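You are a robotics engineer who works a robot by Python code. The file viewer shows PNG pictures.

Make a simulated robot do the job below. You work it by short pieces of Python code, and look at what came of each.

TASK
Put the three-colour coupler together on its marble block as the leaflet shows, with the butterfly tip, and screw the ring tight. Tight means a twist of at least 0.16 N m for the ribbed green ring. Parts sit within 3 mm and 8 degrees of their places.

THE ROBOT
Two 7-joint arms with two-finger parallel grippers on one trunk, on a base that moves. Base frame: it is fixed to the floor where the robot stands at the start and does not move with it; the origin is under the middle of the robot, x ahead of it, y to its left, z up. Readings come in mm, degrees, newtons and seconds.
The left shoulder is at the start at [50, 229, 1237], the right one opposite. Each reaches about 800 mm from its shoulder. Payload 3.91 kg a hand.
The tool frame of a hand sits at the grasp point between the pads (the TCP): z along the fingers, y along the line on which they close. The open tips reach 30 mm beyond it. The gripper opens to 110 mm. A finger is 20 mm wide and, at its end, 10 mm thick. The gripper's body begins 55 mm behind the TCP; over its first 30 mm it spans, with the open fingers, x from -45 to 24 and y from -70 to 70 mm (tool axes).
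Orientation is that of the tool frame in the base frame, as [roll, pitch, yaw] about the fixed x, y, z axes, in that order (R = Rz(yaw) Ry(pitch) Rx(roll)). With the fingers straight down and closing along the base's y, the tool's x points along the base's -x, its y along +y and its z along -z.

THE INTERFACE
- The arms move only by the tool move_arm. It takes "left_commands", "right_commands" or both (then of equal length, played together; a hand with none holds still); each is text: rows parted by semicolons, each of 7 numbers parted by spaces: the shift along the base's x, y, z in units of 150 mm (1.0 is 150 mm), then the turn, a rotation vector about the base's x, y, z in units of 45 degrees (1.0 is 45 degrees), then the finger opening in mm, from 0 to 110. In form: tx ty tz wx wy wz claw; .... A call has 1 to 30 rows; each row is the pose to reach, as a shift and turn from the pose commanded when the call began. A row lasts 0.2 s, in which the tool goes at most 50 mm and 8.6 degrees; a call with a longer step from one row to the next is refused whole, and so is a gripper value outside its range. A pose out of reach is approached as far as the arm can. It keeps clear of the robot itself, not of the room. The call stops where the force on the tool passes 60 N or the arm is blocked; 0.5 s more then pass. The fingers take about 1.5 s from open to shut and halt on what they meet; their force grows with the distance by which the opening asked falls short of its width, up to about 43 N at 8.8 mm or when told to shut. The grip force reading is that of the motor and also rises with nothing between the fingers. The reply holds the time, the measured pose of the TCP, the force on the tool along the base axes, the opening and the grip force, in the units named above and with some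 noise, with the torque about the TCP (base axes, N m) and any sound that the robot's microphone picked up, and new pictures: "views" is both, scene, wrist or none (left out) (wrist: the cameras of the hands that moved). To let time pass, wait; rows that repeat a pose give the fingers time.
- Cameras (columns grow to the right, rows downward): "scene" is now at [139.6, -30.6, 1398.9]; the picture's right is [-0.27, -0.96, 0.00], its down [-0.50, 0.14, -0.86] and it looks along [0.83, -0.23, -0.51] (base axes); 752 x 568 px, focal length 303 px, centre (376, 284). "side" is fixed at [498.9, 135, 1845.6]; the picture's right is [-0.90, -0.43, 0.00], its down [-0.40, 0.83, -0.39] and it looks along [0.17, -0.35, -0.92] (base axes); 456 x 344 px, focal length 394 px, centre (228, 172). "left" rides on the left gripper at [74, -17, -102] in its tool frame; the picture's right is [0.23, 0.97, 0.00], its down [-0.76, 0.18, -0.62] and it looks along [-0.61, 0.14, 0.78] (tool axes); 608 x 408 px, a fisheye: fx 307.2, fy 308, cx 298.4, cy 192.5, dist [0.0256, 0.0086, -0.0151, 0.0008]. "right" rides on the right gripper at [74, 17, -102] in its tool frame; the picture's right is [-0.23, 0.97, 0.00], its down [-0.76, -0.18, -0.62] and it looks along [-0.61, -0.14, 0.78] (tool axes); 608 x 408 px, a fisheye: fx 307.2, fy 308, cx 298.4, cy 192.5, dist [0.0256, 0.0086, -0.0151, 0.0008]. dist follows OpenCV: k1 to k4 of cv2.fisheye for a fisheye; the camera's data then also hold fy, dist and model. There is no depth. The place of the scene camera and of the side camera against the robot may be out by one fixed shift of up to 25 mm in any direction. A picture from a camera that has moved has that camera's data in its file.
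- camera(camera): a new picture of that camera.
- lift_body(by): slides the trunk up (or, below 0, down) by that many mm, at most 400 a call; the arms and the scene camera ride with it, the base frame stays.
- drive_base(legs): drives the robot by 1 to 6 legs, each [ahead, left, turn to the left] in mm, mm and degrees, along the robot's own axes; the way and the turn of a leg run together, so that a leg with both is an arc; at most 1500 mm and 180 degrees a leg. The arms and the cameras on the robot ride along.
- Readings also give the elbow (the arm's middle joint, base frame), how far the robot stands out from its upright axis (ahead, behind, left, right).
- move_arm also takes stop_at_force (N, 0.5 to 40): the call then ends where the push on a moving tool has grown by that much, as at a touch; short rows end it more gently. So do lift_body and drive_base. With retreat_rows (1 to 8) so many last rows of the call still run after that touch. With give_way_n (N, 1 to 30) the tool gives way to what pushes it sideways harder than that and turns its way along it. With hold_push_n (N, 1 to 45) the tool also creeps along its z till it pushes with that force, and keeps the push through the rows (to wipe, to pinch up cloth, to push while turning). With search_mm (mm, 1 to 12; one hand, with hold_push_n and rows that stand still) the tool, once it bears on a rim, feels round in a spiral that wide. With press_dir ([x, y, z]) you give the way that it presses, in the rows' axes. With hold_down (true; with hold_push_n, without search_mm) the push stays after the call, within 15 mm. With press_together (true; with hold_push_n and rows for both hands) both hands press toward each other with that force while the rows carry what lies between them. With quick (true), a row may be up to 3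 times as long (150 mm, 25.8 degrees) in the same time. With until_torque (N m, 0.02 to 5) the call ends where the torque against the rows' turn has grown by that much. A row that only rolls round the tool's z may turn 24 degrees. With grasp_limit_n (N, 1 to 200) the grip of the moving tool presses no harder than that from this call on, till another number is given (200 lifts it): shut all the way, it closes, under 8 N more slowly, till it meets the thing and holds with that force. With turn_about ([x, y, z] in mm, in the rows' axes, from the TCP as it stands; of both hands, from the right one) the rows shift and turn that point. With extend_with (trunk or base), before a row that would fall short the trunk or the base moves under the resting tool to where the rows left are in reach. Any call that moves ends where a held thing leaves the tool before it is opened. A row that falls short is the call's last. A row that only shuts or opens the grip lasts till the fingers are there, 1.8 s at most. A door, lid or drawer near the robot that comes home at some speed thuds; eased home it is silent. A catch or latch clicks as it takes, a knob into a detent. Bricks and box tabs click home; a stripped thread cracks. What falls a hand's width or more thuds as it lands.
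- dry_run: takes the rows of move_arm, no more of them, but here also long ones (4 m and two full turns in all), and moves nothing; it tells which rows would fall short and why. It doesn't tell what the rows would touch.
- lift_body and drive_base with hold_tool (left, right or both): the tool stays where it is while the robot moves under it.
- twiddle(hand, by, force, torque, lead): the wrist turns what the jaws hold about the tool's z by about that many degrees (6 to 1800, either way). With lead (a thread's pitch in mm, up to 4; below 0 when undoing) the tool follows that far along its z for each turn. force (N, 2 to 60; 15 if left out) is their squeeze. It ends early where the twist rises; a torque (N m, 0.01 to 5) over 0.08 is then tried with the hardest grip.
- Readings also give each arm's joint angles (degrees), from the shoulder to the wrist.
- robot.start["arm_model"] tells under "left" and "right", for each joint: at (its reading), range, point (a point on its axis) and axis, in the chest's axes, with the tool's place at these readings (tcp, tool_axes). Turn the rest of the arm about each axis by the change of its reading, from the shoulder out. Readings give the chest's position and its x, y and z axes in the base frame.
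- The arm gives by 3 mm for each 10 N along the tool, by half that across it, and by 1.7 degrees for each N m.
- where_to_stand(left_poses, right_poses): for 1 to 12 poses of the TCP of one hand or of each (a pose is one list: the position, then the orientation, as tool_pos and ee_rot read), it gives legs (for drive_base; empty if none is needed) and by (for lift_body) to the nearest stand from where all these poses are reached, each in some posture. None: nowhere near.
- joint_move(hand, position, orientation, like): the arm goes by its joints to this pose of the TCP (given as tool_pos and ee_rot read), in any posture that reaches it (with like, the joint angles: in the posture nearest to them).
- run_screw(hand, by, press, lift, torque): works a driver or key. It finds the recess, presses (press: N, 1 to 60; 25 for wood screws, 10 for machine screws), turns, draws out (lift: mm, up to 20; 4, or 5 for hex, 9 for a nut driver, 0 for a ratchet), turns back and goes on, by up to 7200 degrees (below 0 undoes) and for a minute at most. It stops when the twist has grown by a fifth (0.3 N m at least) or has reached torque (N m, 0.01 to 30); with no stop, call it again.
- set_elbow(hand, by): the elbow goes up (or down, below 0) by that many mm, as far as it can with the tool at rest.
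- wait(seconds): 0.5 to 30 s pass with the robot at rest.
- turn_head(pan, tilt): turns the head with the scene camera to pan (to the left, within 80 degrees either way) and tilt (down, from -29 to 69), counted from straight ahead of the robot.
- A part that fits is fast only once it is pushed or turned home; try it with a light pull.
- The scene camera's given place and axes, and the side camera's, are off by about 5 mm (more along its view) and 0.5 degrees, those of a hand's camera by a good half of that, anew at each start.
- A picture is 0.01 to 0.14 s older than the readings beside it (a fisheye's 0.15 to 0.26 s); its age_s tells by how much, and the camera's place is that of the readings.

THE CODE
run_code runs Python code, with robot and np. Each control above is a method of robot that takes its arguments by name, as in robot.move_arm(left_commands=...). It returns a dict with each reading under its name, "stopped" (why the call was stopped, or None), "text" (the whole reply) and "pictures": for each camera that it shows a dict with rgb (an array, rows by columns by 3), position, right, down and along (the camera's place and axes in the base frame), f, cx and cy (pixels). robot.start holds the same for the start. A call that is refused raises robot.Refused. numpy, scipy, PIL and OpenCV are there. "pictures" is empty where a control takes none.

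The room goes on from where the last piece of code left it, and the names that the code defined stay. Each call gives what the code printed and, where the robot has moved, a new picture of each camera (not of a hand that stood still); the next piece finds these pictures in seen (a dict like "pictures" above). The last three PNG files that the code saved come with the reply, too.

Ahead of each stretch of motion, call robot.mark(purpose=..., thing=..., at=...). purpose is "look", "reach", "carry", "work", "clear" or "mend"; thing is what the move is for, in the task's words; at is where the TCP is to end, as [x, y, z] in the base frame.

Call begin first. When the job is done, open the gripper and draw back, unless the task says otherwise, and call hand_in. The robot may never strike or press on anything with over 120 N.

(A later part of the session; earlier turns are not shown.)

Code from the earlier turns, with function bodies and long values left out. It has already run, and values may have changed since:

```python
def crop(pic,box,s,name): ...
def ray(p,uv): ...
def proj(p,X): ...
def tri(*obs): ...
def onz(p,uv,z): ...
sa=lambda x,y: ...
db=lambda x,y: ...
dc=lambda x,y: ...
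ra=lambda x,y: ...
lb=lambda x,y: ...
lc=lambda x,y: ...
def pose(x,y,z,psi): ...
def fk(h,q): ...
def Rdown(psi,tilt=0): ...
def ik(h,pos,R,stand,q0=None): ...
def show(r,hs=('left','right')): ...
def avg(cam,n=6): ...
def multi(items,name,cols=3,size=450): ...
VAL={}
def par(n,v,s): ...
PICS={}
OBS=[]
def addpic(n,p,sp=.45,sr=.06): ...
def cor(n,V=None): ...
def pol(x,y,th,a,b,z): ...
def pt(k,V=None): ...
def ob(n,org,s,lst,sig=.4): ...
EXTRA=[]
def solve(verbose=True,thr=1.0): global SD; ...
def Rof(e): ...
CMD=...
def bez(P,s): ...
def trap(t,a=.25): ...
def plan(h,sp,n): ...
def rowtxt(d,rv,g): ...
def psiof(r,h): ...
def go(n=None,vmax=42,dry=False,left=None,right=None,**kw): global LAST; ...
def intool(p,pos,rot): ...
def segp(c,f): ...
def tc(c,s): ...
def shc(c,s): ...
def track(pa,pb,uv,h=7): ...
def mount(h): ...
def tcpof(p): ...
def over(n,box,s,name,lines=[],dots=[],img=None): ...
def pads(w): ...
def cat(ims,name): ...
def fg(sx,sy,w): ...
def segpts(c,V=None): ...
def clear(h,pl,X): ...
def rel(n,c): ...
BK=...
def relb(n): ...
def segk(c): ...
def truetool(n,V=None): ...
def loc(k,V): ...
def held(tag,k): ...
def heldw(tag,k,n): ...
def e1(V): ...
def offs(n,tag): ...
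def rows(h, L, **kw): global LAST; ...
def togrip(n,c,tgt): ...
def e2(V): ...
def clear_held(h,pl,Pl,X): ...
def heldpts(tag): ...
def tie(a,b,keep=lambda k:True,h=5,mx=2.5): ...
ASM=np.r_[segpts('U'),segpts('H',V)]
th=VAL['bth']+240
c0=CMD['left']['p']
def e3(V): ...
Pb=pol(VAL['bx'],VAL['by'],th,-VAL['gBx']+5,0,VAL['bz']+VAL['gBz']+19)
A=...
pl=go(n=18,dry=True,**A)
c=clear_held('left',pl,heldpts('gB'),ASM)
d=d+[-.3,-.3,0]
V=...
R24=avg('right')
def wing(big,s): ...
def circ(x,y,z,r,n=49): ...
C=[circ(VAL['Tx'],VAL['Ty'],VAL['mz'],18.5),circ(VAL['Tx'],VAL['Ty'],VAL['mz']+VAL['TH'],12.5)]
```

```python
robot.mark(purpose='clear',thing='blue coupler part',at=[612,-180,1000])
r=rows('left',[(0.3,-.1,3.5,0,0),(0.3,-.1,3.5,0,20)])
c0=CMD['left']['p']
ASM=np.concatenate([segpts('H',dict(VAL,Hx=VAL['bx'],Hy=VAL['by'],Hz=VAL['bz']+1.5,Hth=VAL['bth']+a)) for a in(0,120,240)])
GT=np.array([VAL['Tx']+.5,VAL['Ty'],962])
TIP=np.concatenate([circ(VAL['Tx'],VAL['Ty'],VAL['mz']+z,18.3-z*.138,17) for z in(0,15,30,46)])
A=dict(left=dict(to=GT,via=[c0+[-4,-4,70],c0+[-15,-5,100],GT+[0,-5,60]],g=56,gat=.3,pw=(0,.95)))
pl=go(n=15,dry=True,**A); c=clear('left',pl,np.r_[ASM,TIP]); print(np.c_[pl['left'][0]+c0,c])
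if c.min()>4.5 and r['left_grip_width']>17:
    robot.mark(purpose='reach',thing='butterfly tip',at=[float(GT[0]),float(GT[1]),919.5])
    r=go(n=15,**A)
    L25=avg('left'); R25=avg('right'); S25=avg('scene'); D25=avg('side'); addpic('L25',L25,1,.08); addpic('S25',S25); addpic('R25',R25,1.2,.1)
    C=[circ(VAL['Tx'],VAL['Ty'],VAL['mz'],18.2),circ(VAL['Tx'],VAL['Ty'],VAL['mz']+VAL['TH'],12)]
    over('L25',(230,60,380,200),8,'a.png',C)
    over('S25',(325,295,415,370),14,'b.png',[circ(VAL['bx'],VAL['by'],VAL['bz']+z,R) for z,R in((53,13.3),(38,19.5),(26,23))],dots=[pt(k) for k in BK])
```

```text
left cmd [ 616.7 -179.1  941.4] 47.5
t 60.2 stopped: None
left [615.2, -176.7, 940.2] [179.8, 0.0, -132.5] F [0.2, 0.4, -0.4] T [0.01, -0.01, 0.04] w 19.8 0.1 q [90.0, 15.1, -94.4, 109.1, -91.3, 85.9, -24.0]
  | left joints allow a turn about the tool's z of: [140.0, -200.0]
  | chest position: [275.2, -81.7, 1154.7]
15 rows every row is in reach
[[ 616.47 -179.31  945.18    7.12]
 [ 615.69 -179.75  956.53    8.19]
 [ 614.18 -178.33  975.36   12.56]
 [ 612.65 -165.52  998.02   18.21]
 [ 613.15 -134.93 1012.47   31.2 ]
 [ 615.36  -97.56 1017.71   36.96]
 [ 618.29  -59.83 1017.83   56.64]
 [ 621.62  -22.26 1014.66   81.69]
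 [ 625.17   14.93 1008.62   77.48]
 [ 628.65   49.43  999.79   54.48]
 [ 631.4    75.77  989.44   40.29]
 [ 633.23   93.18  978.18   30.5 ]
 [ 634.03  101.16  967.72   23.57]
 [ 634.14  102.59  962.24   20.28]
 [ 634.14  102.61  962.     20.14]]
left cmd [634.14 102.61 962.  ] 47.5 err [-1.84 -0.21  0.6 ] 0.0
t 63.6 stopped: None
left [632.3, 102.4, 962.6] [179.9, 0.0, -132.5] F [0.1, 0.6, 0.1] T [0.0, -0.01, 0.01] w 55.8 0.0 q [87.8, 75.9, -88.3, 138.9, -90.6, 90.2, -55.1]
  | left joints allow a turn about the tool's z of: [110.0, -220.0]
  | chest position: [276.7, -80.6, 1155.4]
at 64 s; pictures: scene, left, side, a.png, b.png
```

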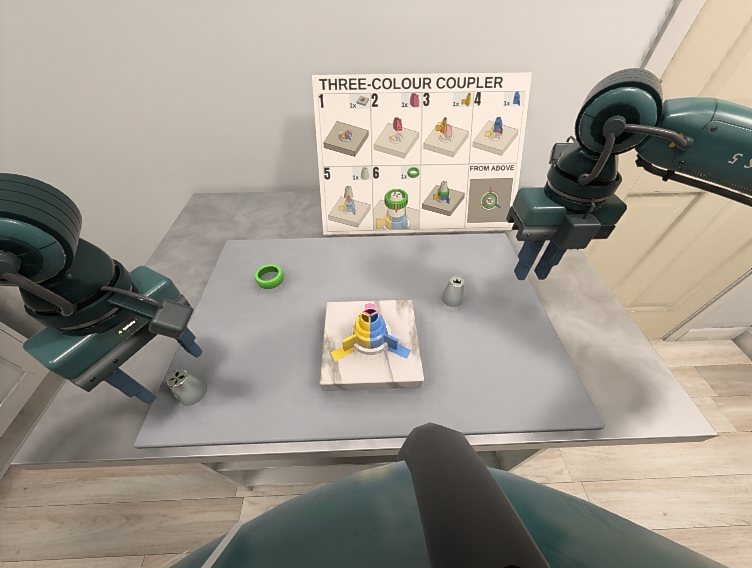

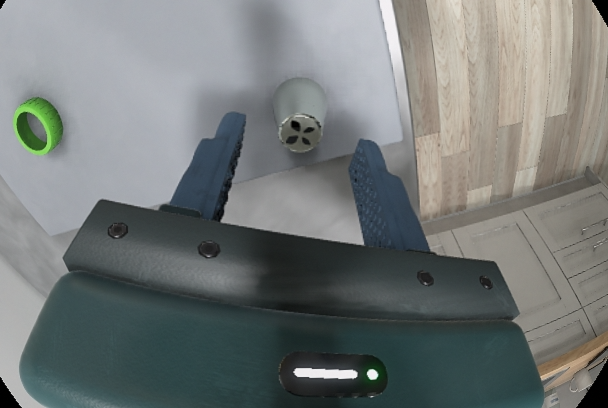

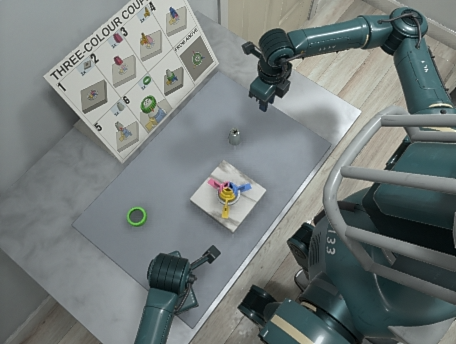

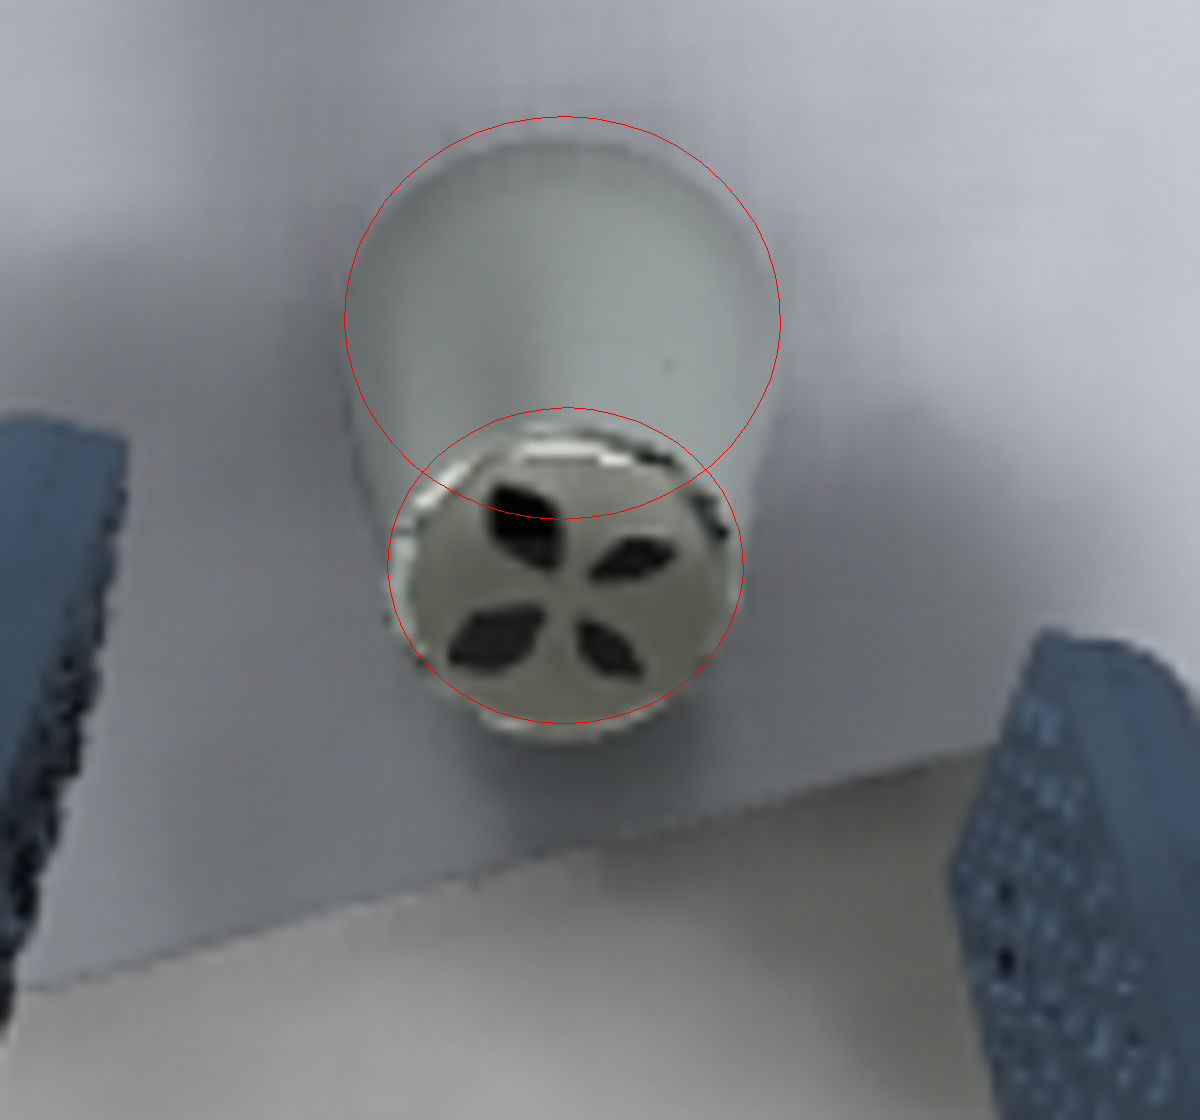

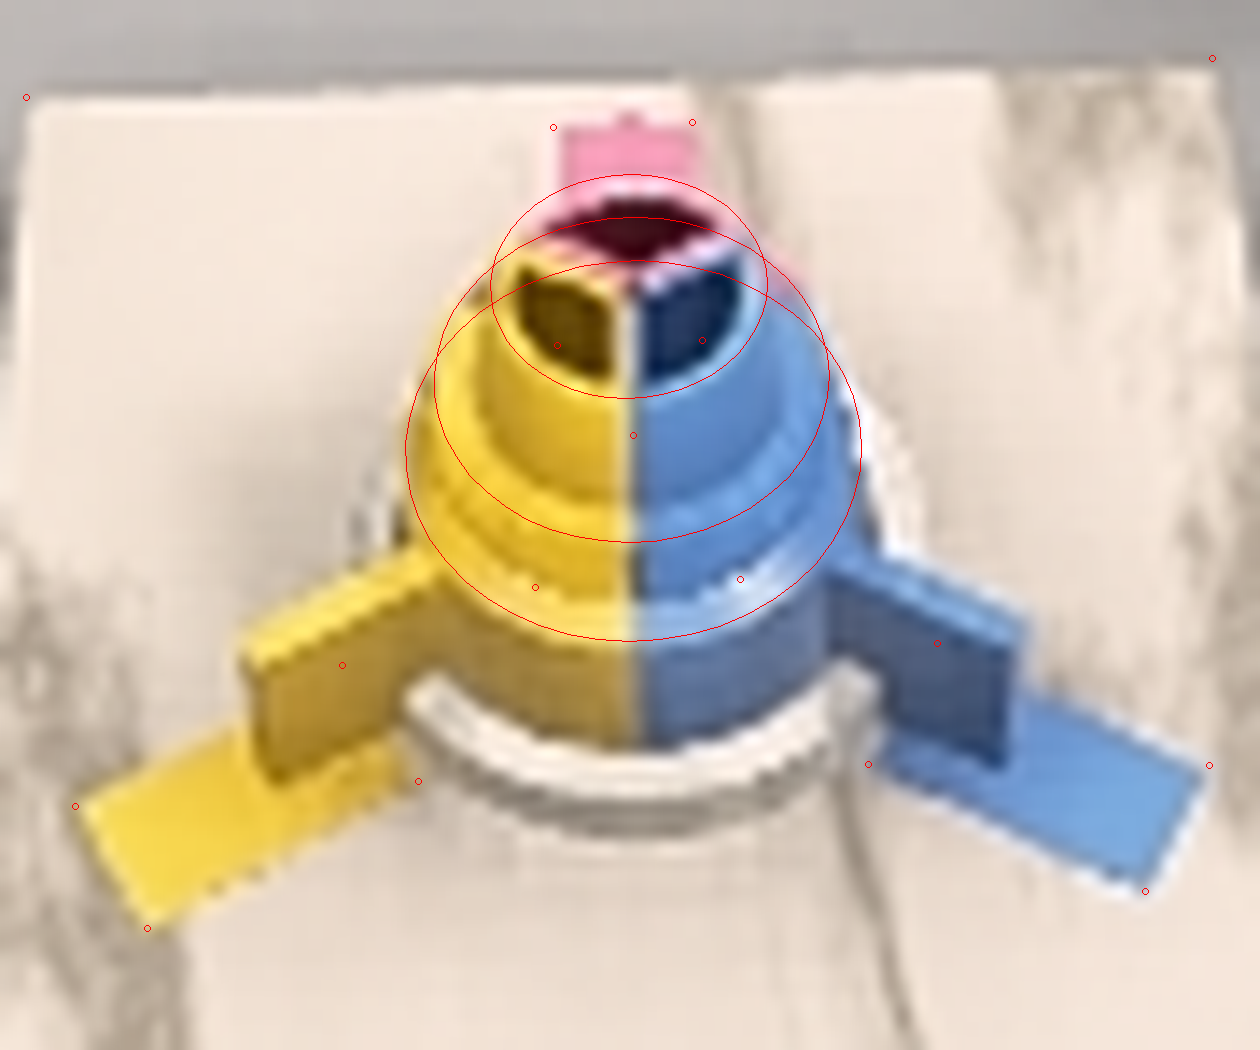

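```python
def circob(n,org,s,P,fc,sig=.3):
    uv=[(org[0]+x/s,org[1]+y/s) for x,y in P]
    p=PICS[n]; A=np.array([p['right'],p['down'],p['along']]); D=np.array([np.linalg.solve(A.T,ray(p,u)[1]) for u in uv])
    def f(V):
        q=cor(n,V); d=D@np.array([q['right'],q['down'],q['along']]); c,R=fc(V)
        X=q['position']+d*((c[2]-q['position'][2])/d[:,2])[:,None]
        return (np.linalg.norm(X[:,:2]-c[:2],axis=1)-R)/sig
    EXTRA.append(f); return f
par('TR0',18.2,1.5); par('TR1',12,1.5)
tb=lambda V:(np.array([V['Tx'],V['Ty'],V['mz']]),V['TR0']); tt=lambda V:(np.array([V['Tx'],V['Ty'],V['mz']+V['TH']-.3]),V['TR1'])
ob('L25',(230,60),8,[(wing(1,-1),526,526),(wing(1,1),496,640),(wing(0,-1),633,559),(wing(0,1),609,650)])
f1=circob('L25',(230,60),8,[(567,425),(386,585),(563,743),(741,585)],tt)
f2=circob('L25',(230,60),8,[(560,138),(345,335),(782,345),(410,198),(715,198)],tb)
solve(False); print({k:(round(VAL[k],2),round(SD[k],2)) for k in ['Tx','Ty','TH','Tth','wa','wc','TR0','TR1','mz']},f1(VAL),f2(VAL))
d=togrip('L25','T',[0,0,45]); print(d)
c0=CMD['left']['p']
r=go(n=6,left=dict(to=c0+d,via=[c0+d*[1,1,.4]],pw=(0,.93),g=46,gat=.4))
L26=avg('left'); addpic('L26',L26,1,.08)
C=[circ(*tb(VAL)[0],VAL['TR0']),circ(*tt(VAL)[0],VAL['TR1'])]
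over('L26',(220,85,390,235),7,'a.png',C)
```

```text
{'Tx': (np.float64(633.53), np.float64(0.4)), 'Ty': (np.float64(103.1), np.float64(0.51)), 'TH': (np.float64(45.1), np.float64(0.48)), 'Tth': (np.float64(-42.58), np.float64(0.81)), 'wa': (np.float64(3.76), np.float64(0.2)), 'wc': (np.float64(-3.89), np.float64(0.2)), 'TR0': (np.float64(18.17), np.float64(0.21)), 'TR1': (np.float64(12.12), np.float64(0.17)), 'mz': (np.float64(873.42), np.float64(0.6))} [ 0.73  0.1  -0.3  -0.51] [ 0.01  0.08  0.78 -0.45 -0.43]
[  0.67   2.01 -44.03]
left cmd [634.82 104.62 917.97] 47.5 err [-0.12 -0.62 -0.87] 0.0
t 65.1 stopped: None
left [634.7, 104.0, 917.1] [179.9, 0.0, -132.5] F [-0.4, 0.7, -1.1] T [-0.01, 0.02, 0.01] w 45.7 0.0 q [81.3, 75.5, -92.2, 137.5, -99.3, 84.5, -55.6]
  | left joints allow a turn about the tool's z of: [110.0, -220.0]
  | chest position: [276.7, -80.5, 1155.4]
at 65 s; pictures: scene, left, side, a.png
```

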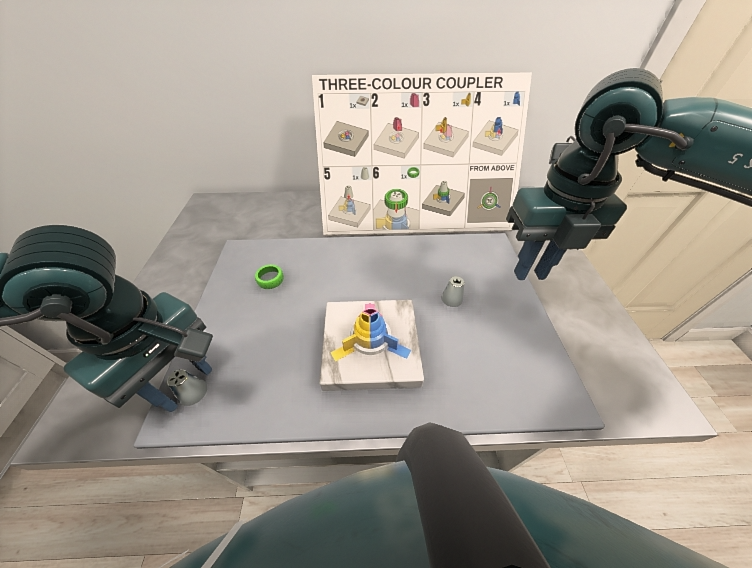

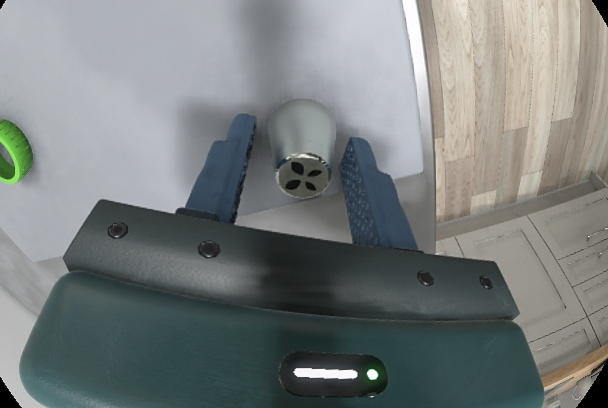

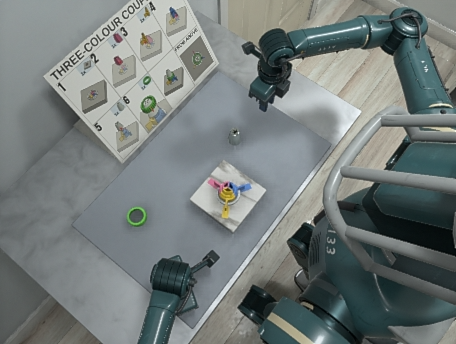

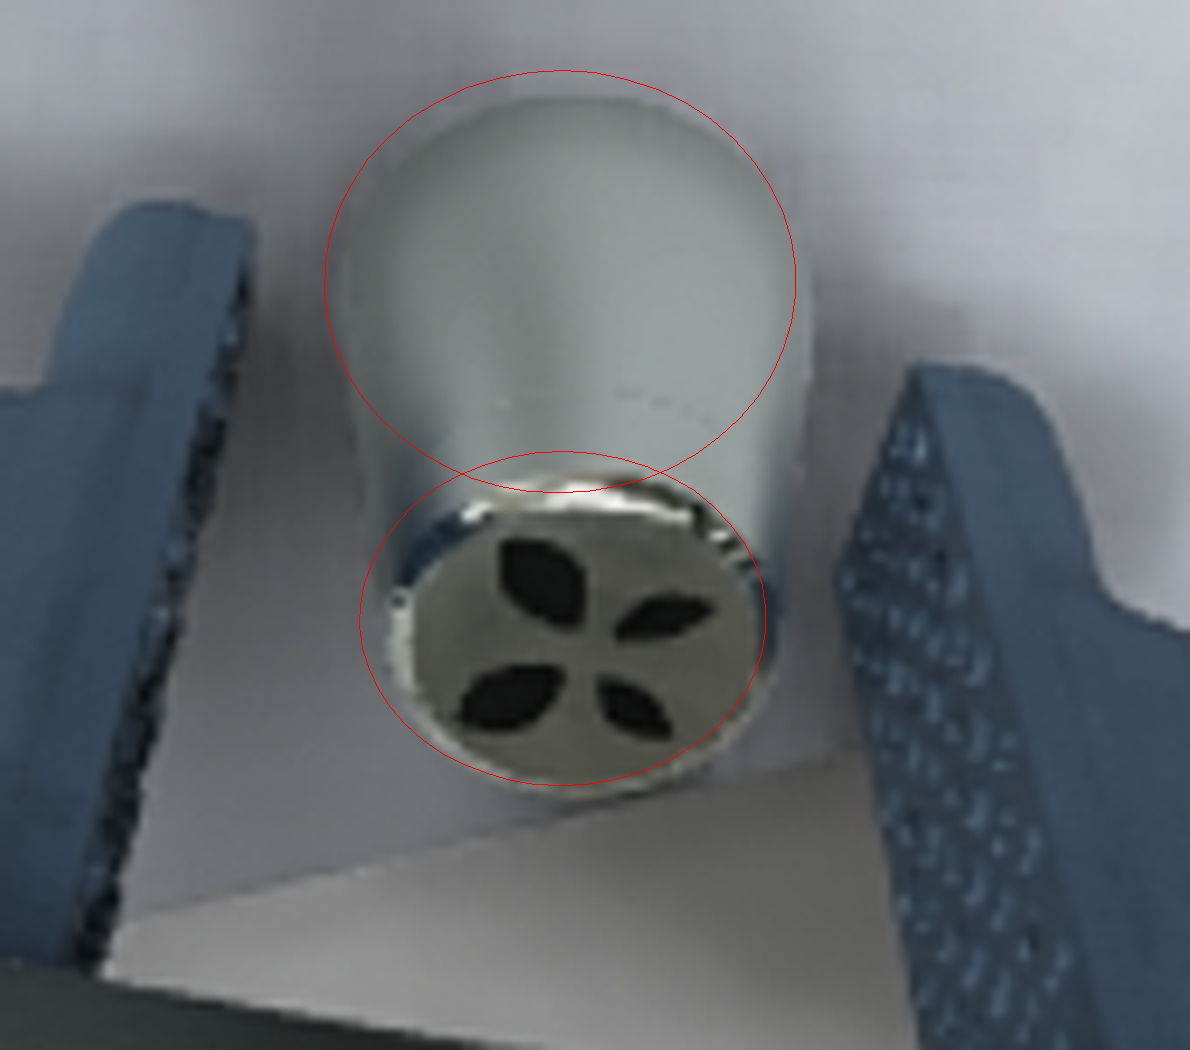

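```python
ob('L26',(220,85),7,[(wing(1,-1),542,583),(wing(1,1),511,698),(wing(0,-1),664,618),(wing(0,1),634,708)])
circob('L26',(220,85),7,[(585,470),(385,635),(580,800),(786,635)],tt)
circob('L26',(220,85),7,[(578,96),(812,300),(420,152),(735,150)],tb)
solve(False); print(rel('L26','T'),VAL['Tth'])
a=rel('L26','T')[1]
if np.abs(a[:2]).max()<1.8:
    r=rows('left',[(0,0,0,0,0)],grasp_limit_n=20)
    L27=avg('left'); addpic('L27',L27,.8,.08)
    C=[circ(*tb(VAL)[0],VAL['TR0']),circ(*tt(VAL)[0],VAL['TR1'])]
    over('L26',(220,85,390,235),7,'a.png',C,img=L27)
```

```text
(array([634.9 , 102.82, 918.52]), array([ 0.35,  1.43, 45.14]), array([ 179.94,   -0.09, -132.52])) -42.52340733285795
left cmd [634.82 104.62 917.97] 47.5
t 66.4 stopped: None
left [634.7, 104.1, 917.1] [-180.0, 0.0, -132.6] F [-0.2, 0.3, 0.1] T [-0.01, -0.03, 0.0] w 31.8 15.9 q [81.3, 75.5, -92.2, 137.5, -99.3, 84.5, -55.6]
  | left_mean force: [0.06, -0.02, -0.1]
  | right_mean force: [-0.03, -0.27, 0.02]
  | left joints allow a turn about the tool's z of: [110.0, -220.0]
  | chest position: [276.7, -80.6, 1155.4]
at 66 s; pictures: scene, left, side, a.png
```

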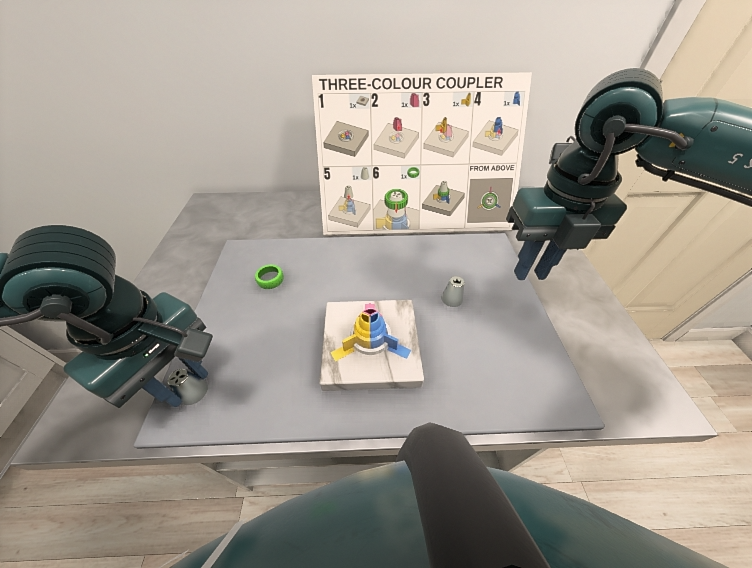

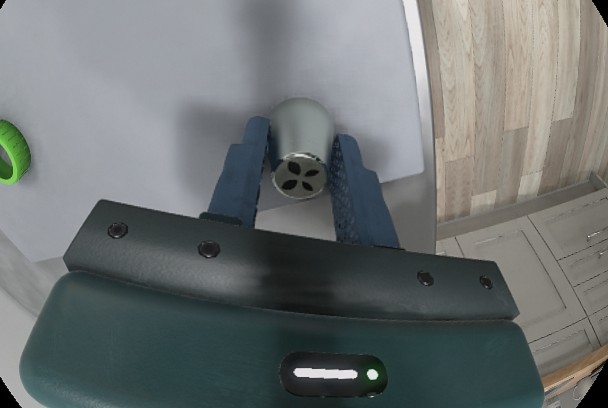

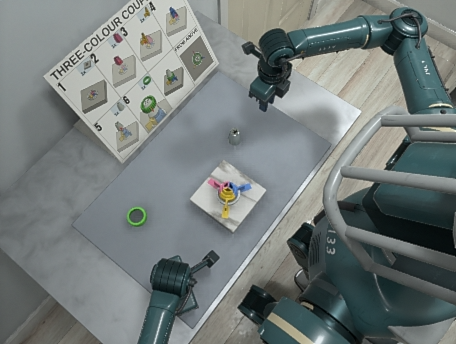

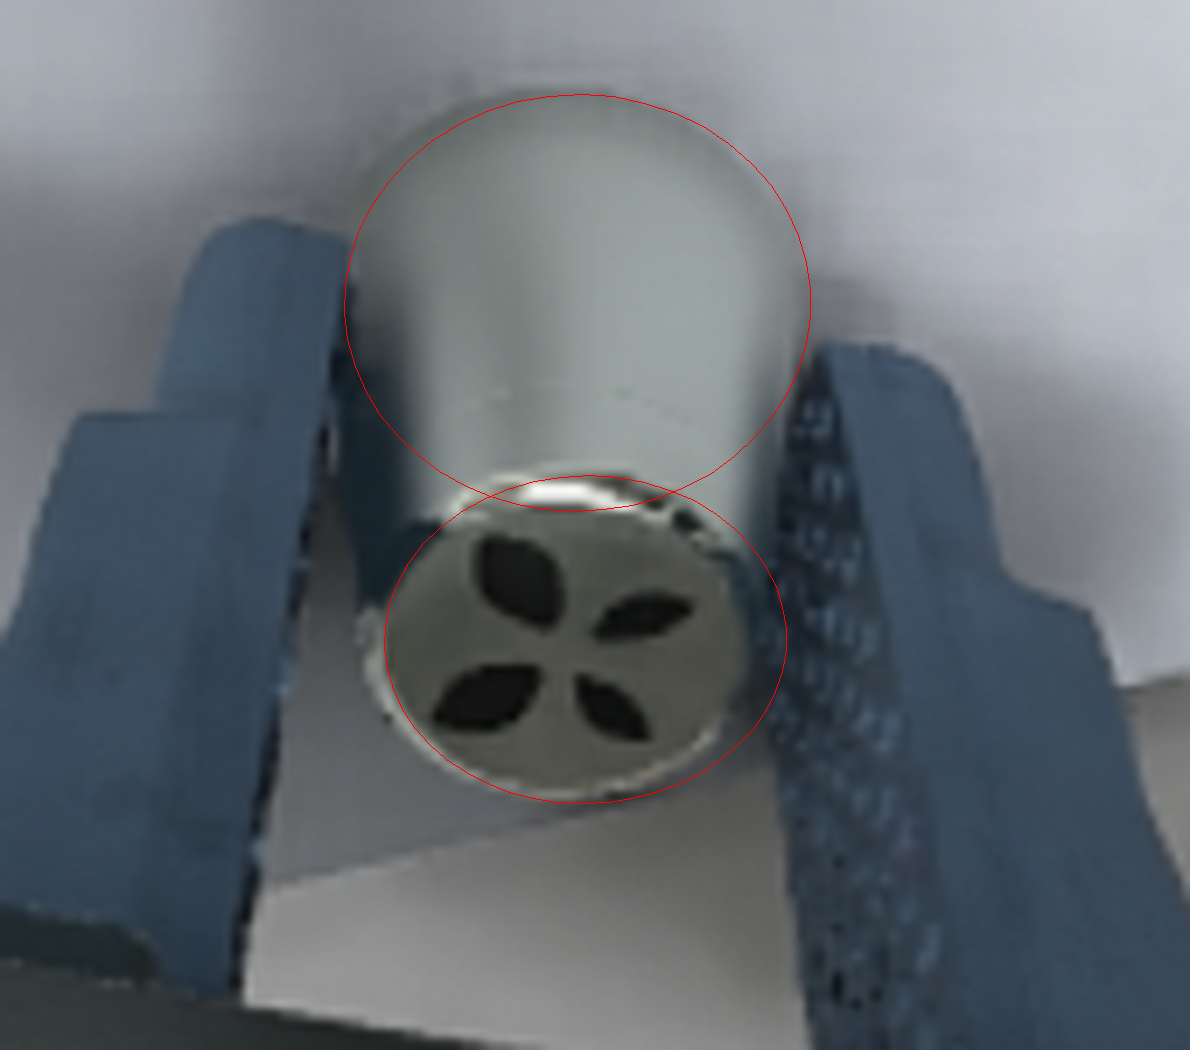

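```python
c0=CMD['left']['p']; PT=np.array([VAL['bx']-.5,VAL['by']-.3,1004])
HT=np.concatenate([circ(0,0,45-z,18.3-z*.138,25) for z in(0,15,30,46)])
A=dict(left=dict(to=PT,via=[[c0[0],c0[1],1040],PT+[0,5,45]],psi=47.5+VAL['bth']-VAL['Tth'],rw=(.15,.8),pw=(0,.94)))
pl=go(n=15,dry=True,**A); c=clear_held('left',pl,HT,ASM); print(np.c_[pl['left'][0]+c0,c])
if c.min()>6:
    robot.mark(purpose='carry',thing='butterfly tip',at=[float(PT[0]),float(PT[1]),982])
    r=go(n=15,**A)
    L28=avg('left'); R28=avg('right'); S28=avg('scene'); addpic('L28',L28,1.5,.1); addpic('S28',S28); addpic('R28',R28,1.2,.1)
    t,Rm=truetool('L28'); print(t)
    CT=[circ(0.35,0,45,18.2)@Rm.T+t,circ(0.35,0,0.3,12.1)@Rm.T+t]
    CA_=[circ(VAL['bx'],VAL['by'],VAL['bz']+z,R) for z,R in((53,13.3),(38,19.5))]
    over('L28',(190,20,420,220),5.5,'a.png',CT,dots=[pt(k) for k in BK])
    over('R22',(10,190,130,310),9,'b.png',CT+CA_,dots=[pt(k) for k in BK],img=R28)
```

```text
15 rows every row is in reach
[[ 634.82  104.55  921.48  196.11]
 [ 634.85  103.47  931.95  194.09]
 [ 634.98   98.65  948.79  188.94]
 [ 635.32   86.06  969.79  176.41]
 [ 635.94   62.84  991.03  154.81]
 [ 636.76   32.51 1007.63  129.03]
 [ 637.64   -0.23 1018.84  103.59]
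 [ 638.55  -34.15 1025.74   80.76]
 [ 639.47  -68.63 1028.75   60.29]
 [ 640.32 -100.78 1027.73   36.51]
 [ 640.97 -125.62 1023.25   26.98]
 [ 641.4  -142.34 1016.11   19.86]
 [ 641.58 -149.97 1008.06   12.35]
 [ 641.6  -151.14 1004.03    8.85]
 [ 641.6  -151.15 1004.      8.82]]
left cmd [ 641.6  -151.15 1004.  ] 77.63 err [-0.5   0.75 -0.5 ] 0.17
t 69.6 stopped: None
left [641.1, -150.4, 1003.5] [-179.8, -0.2, -102.2] F [-0.6, -0.7, 0.6] T [0.01, 0.02, 0.01] w 31.8 17.3 q [95.4, 21.3, -88.4, 110.1, -84.2, 91.5, 1.2]
  | left joints allow a turn about the tool's z of: [170.0, -170.0]
  | chest position: [275.8, -80.0, 1155.0]
[ 639.07 -151.   1003.44]
at 70 s; pictures: scene, left, side, a.png, b.png
```

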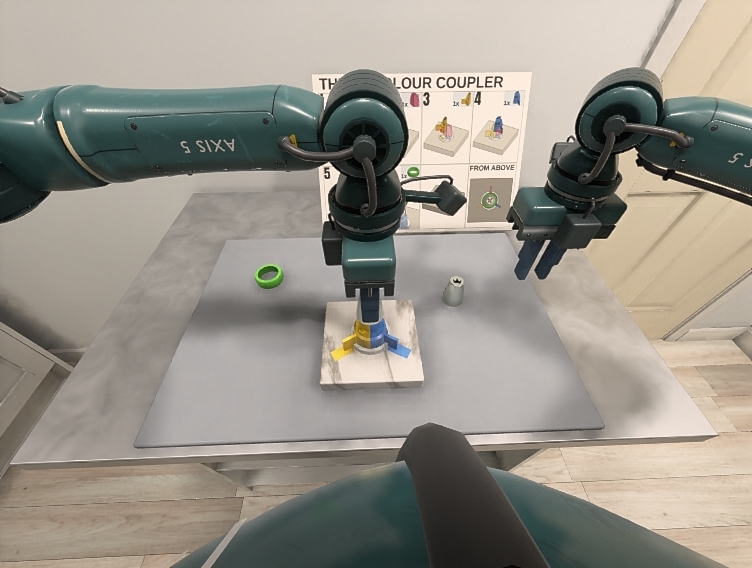

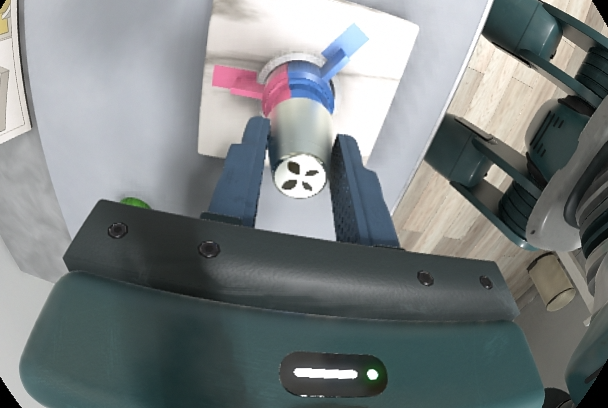

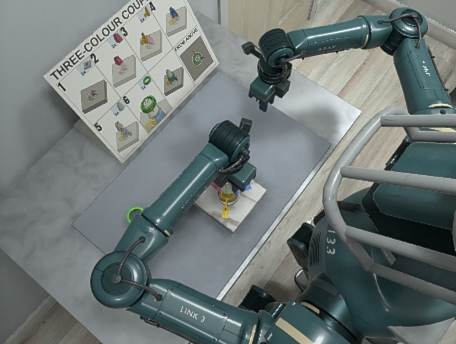

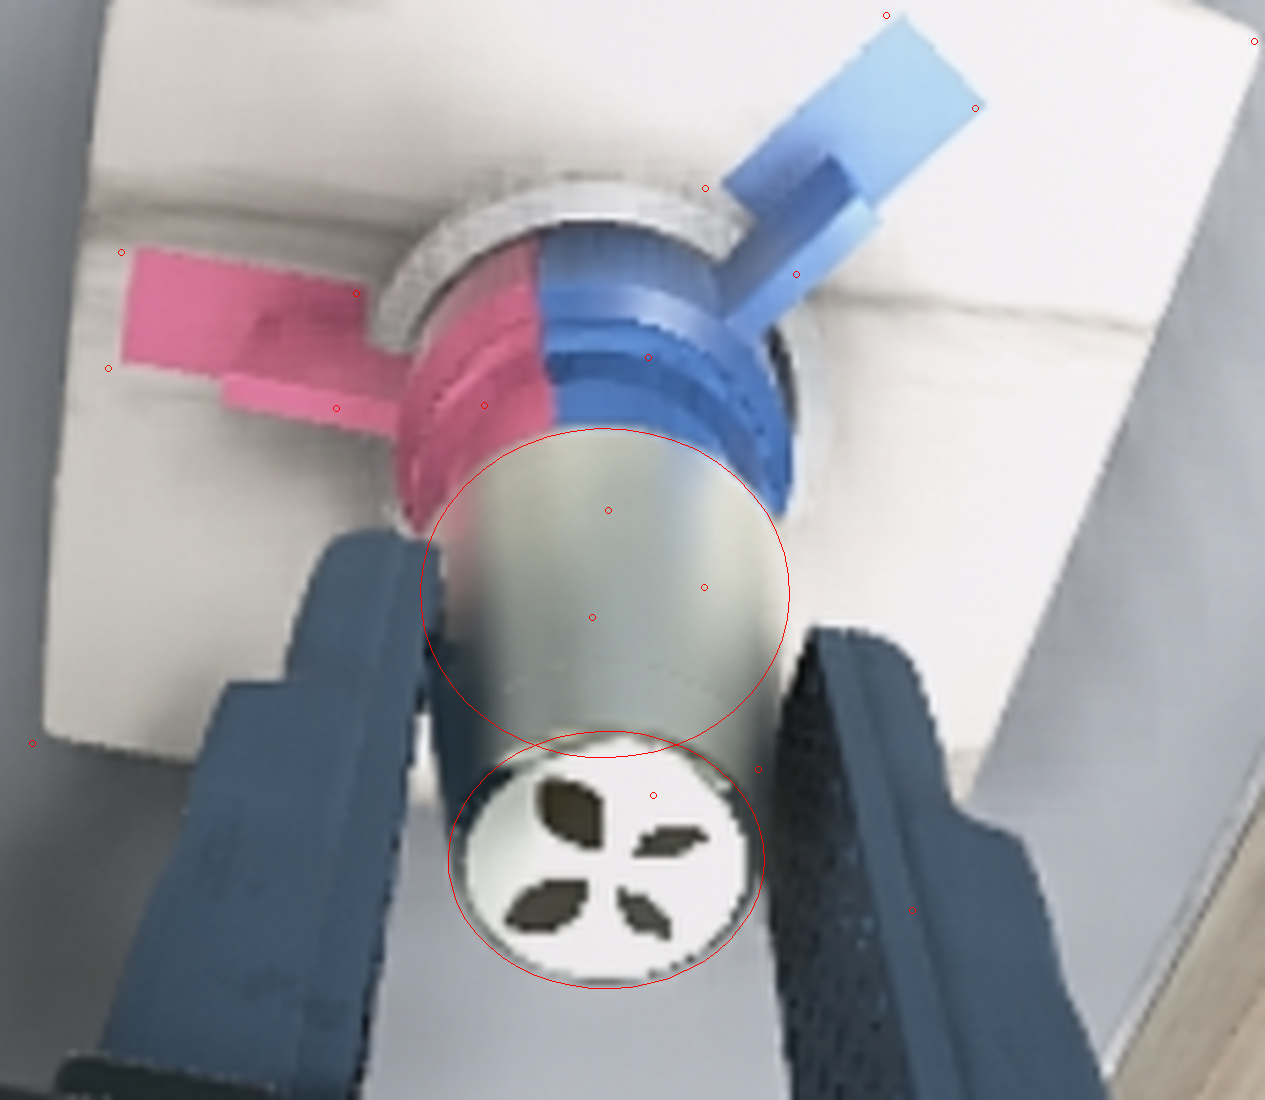

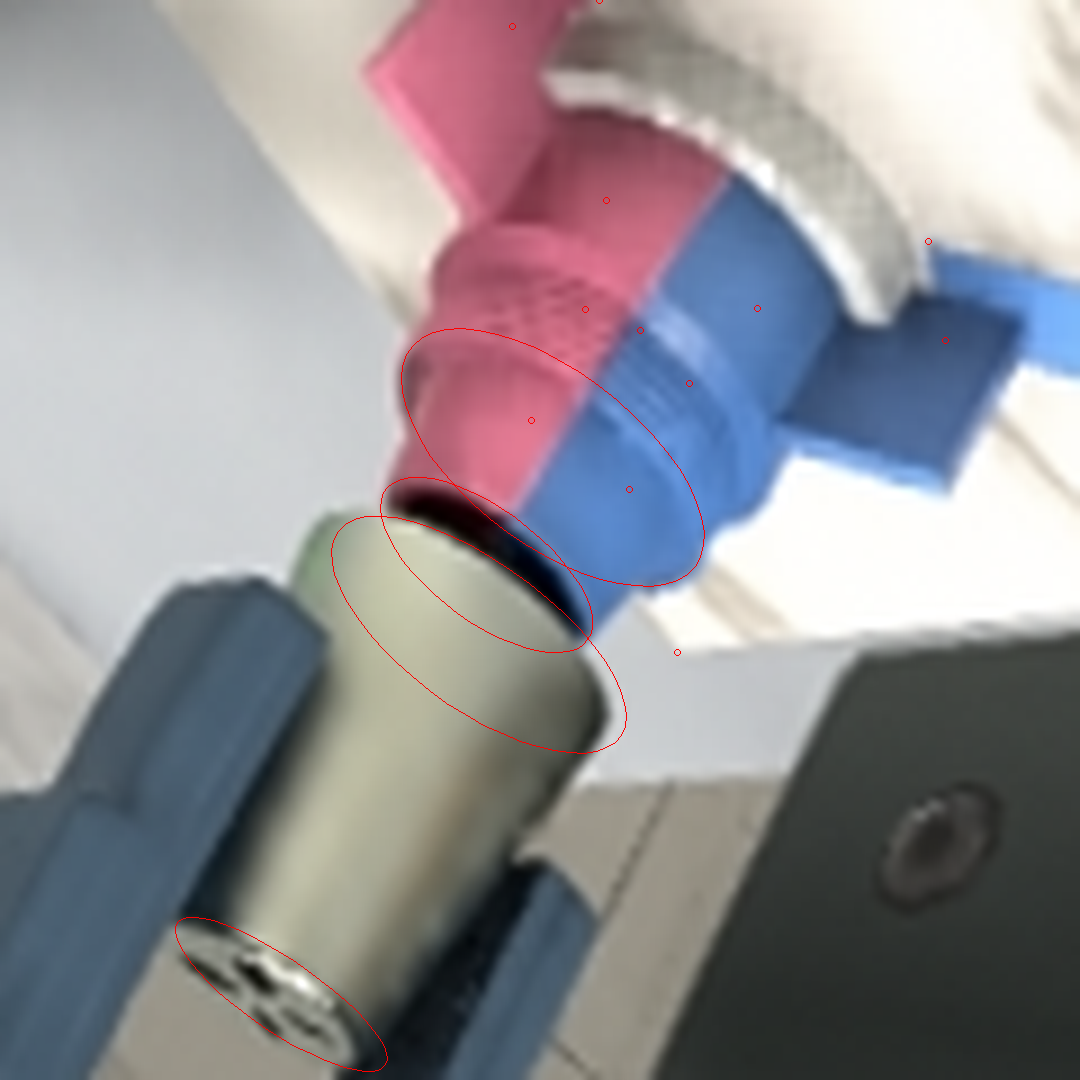

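```python
ob('L28',(190,20),5.5,[(('t2','P',-1),134,245),(('t2','P',1),120,362),(('t1','P',-1),368,289),(('t2','B',1),903,12),(('t2','B',-1),988,104),(('t1','B',1),720,183)],.3)
ob('L28',(190,20),5.5,[(('cor',1,1),43,736),(('cor',-1,-1),1264,36)],.7)
for n,v,s in [('gTx',.45,.01),('gTy',0,.01),('gTz',45.1,.01)]: par(n,v,s)
solve(False); d=offs('L28','gT')+[0,0,38.3]; print(d,truetool('L28')[0])
if np.linalg.norm(d[:2])<3:
    r=rows('left',[(d[0]*.7,d[1]*.7,-2.5,0,0),(d[0],d[1],-6.5,0,0),(d[0],d[1],-10.5,0,0)]+[(d[0],d[1],z,0,0) for z in np.linspace(-14,d[2]-2.5,6)],stop_at_force=4)
    L29=avg('left'); R29=avg('right'); S29=avg('scene'); print(tcpof(L29)[0])
    CT=[circ(VAL['bx'],VAL['by'],VAL['bz']+38.3+z,R) for z,R in((0,18.2),(44.8,12.1))]
    crop(L29,(190,20,420,220),5.5,'a.png')
    over('R22',(10,190,130,310),9,'b.png',CT,img=R29)
```

```text
[  1.41   0.09 -22.32] [ 640.63 -150.37 1003.67]
left cmd [ 641.8 -150.9  983. ] 77.8
t 71.9 stopped: stopped in row 9 (left hand): the force on the tool changed by as much as was asked; the commanded pose now lies on the row's line, as far along as the tool got
left [641.8, -150.9, 983.0] [-179.8, -0.1, -102.2] F [-0.2, -0.4, 0.2] T [-0.01, 0.01, 0.0] w 31.8 17.1 q [94.3, 21.4, -91.0, 110.3, -86.2, 89.0, 1.1]
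  | left joints allow a turn about the tool's z of: [170.0, -170.0]
  | chest position: [275.7, -80.0, 1155.2]
  | stopped in row 9 (left hand): the force on the tool changed by as much as was asked; the commanded pose now lies on the row's line, as far along as the tool got
[ 641.85 -150.05  983.73]
at 72 s; pictures: scene, left, side, a.png, b.png
```

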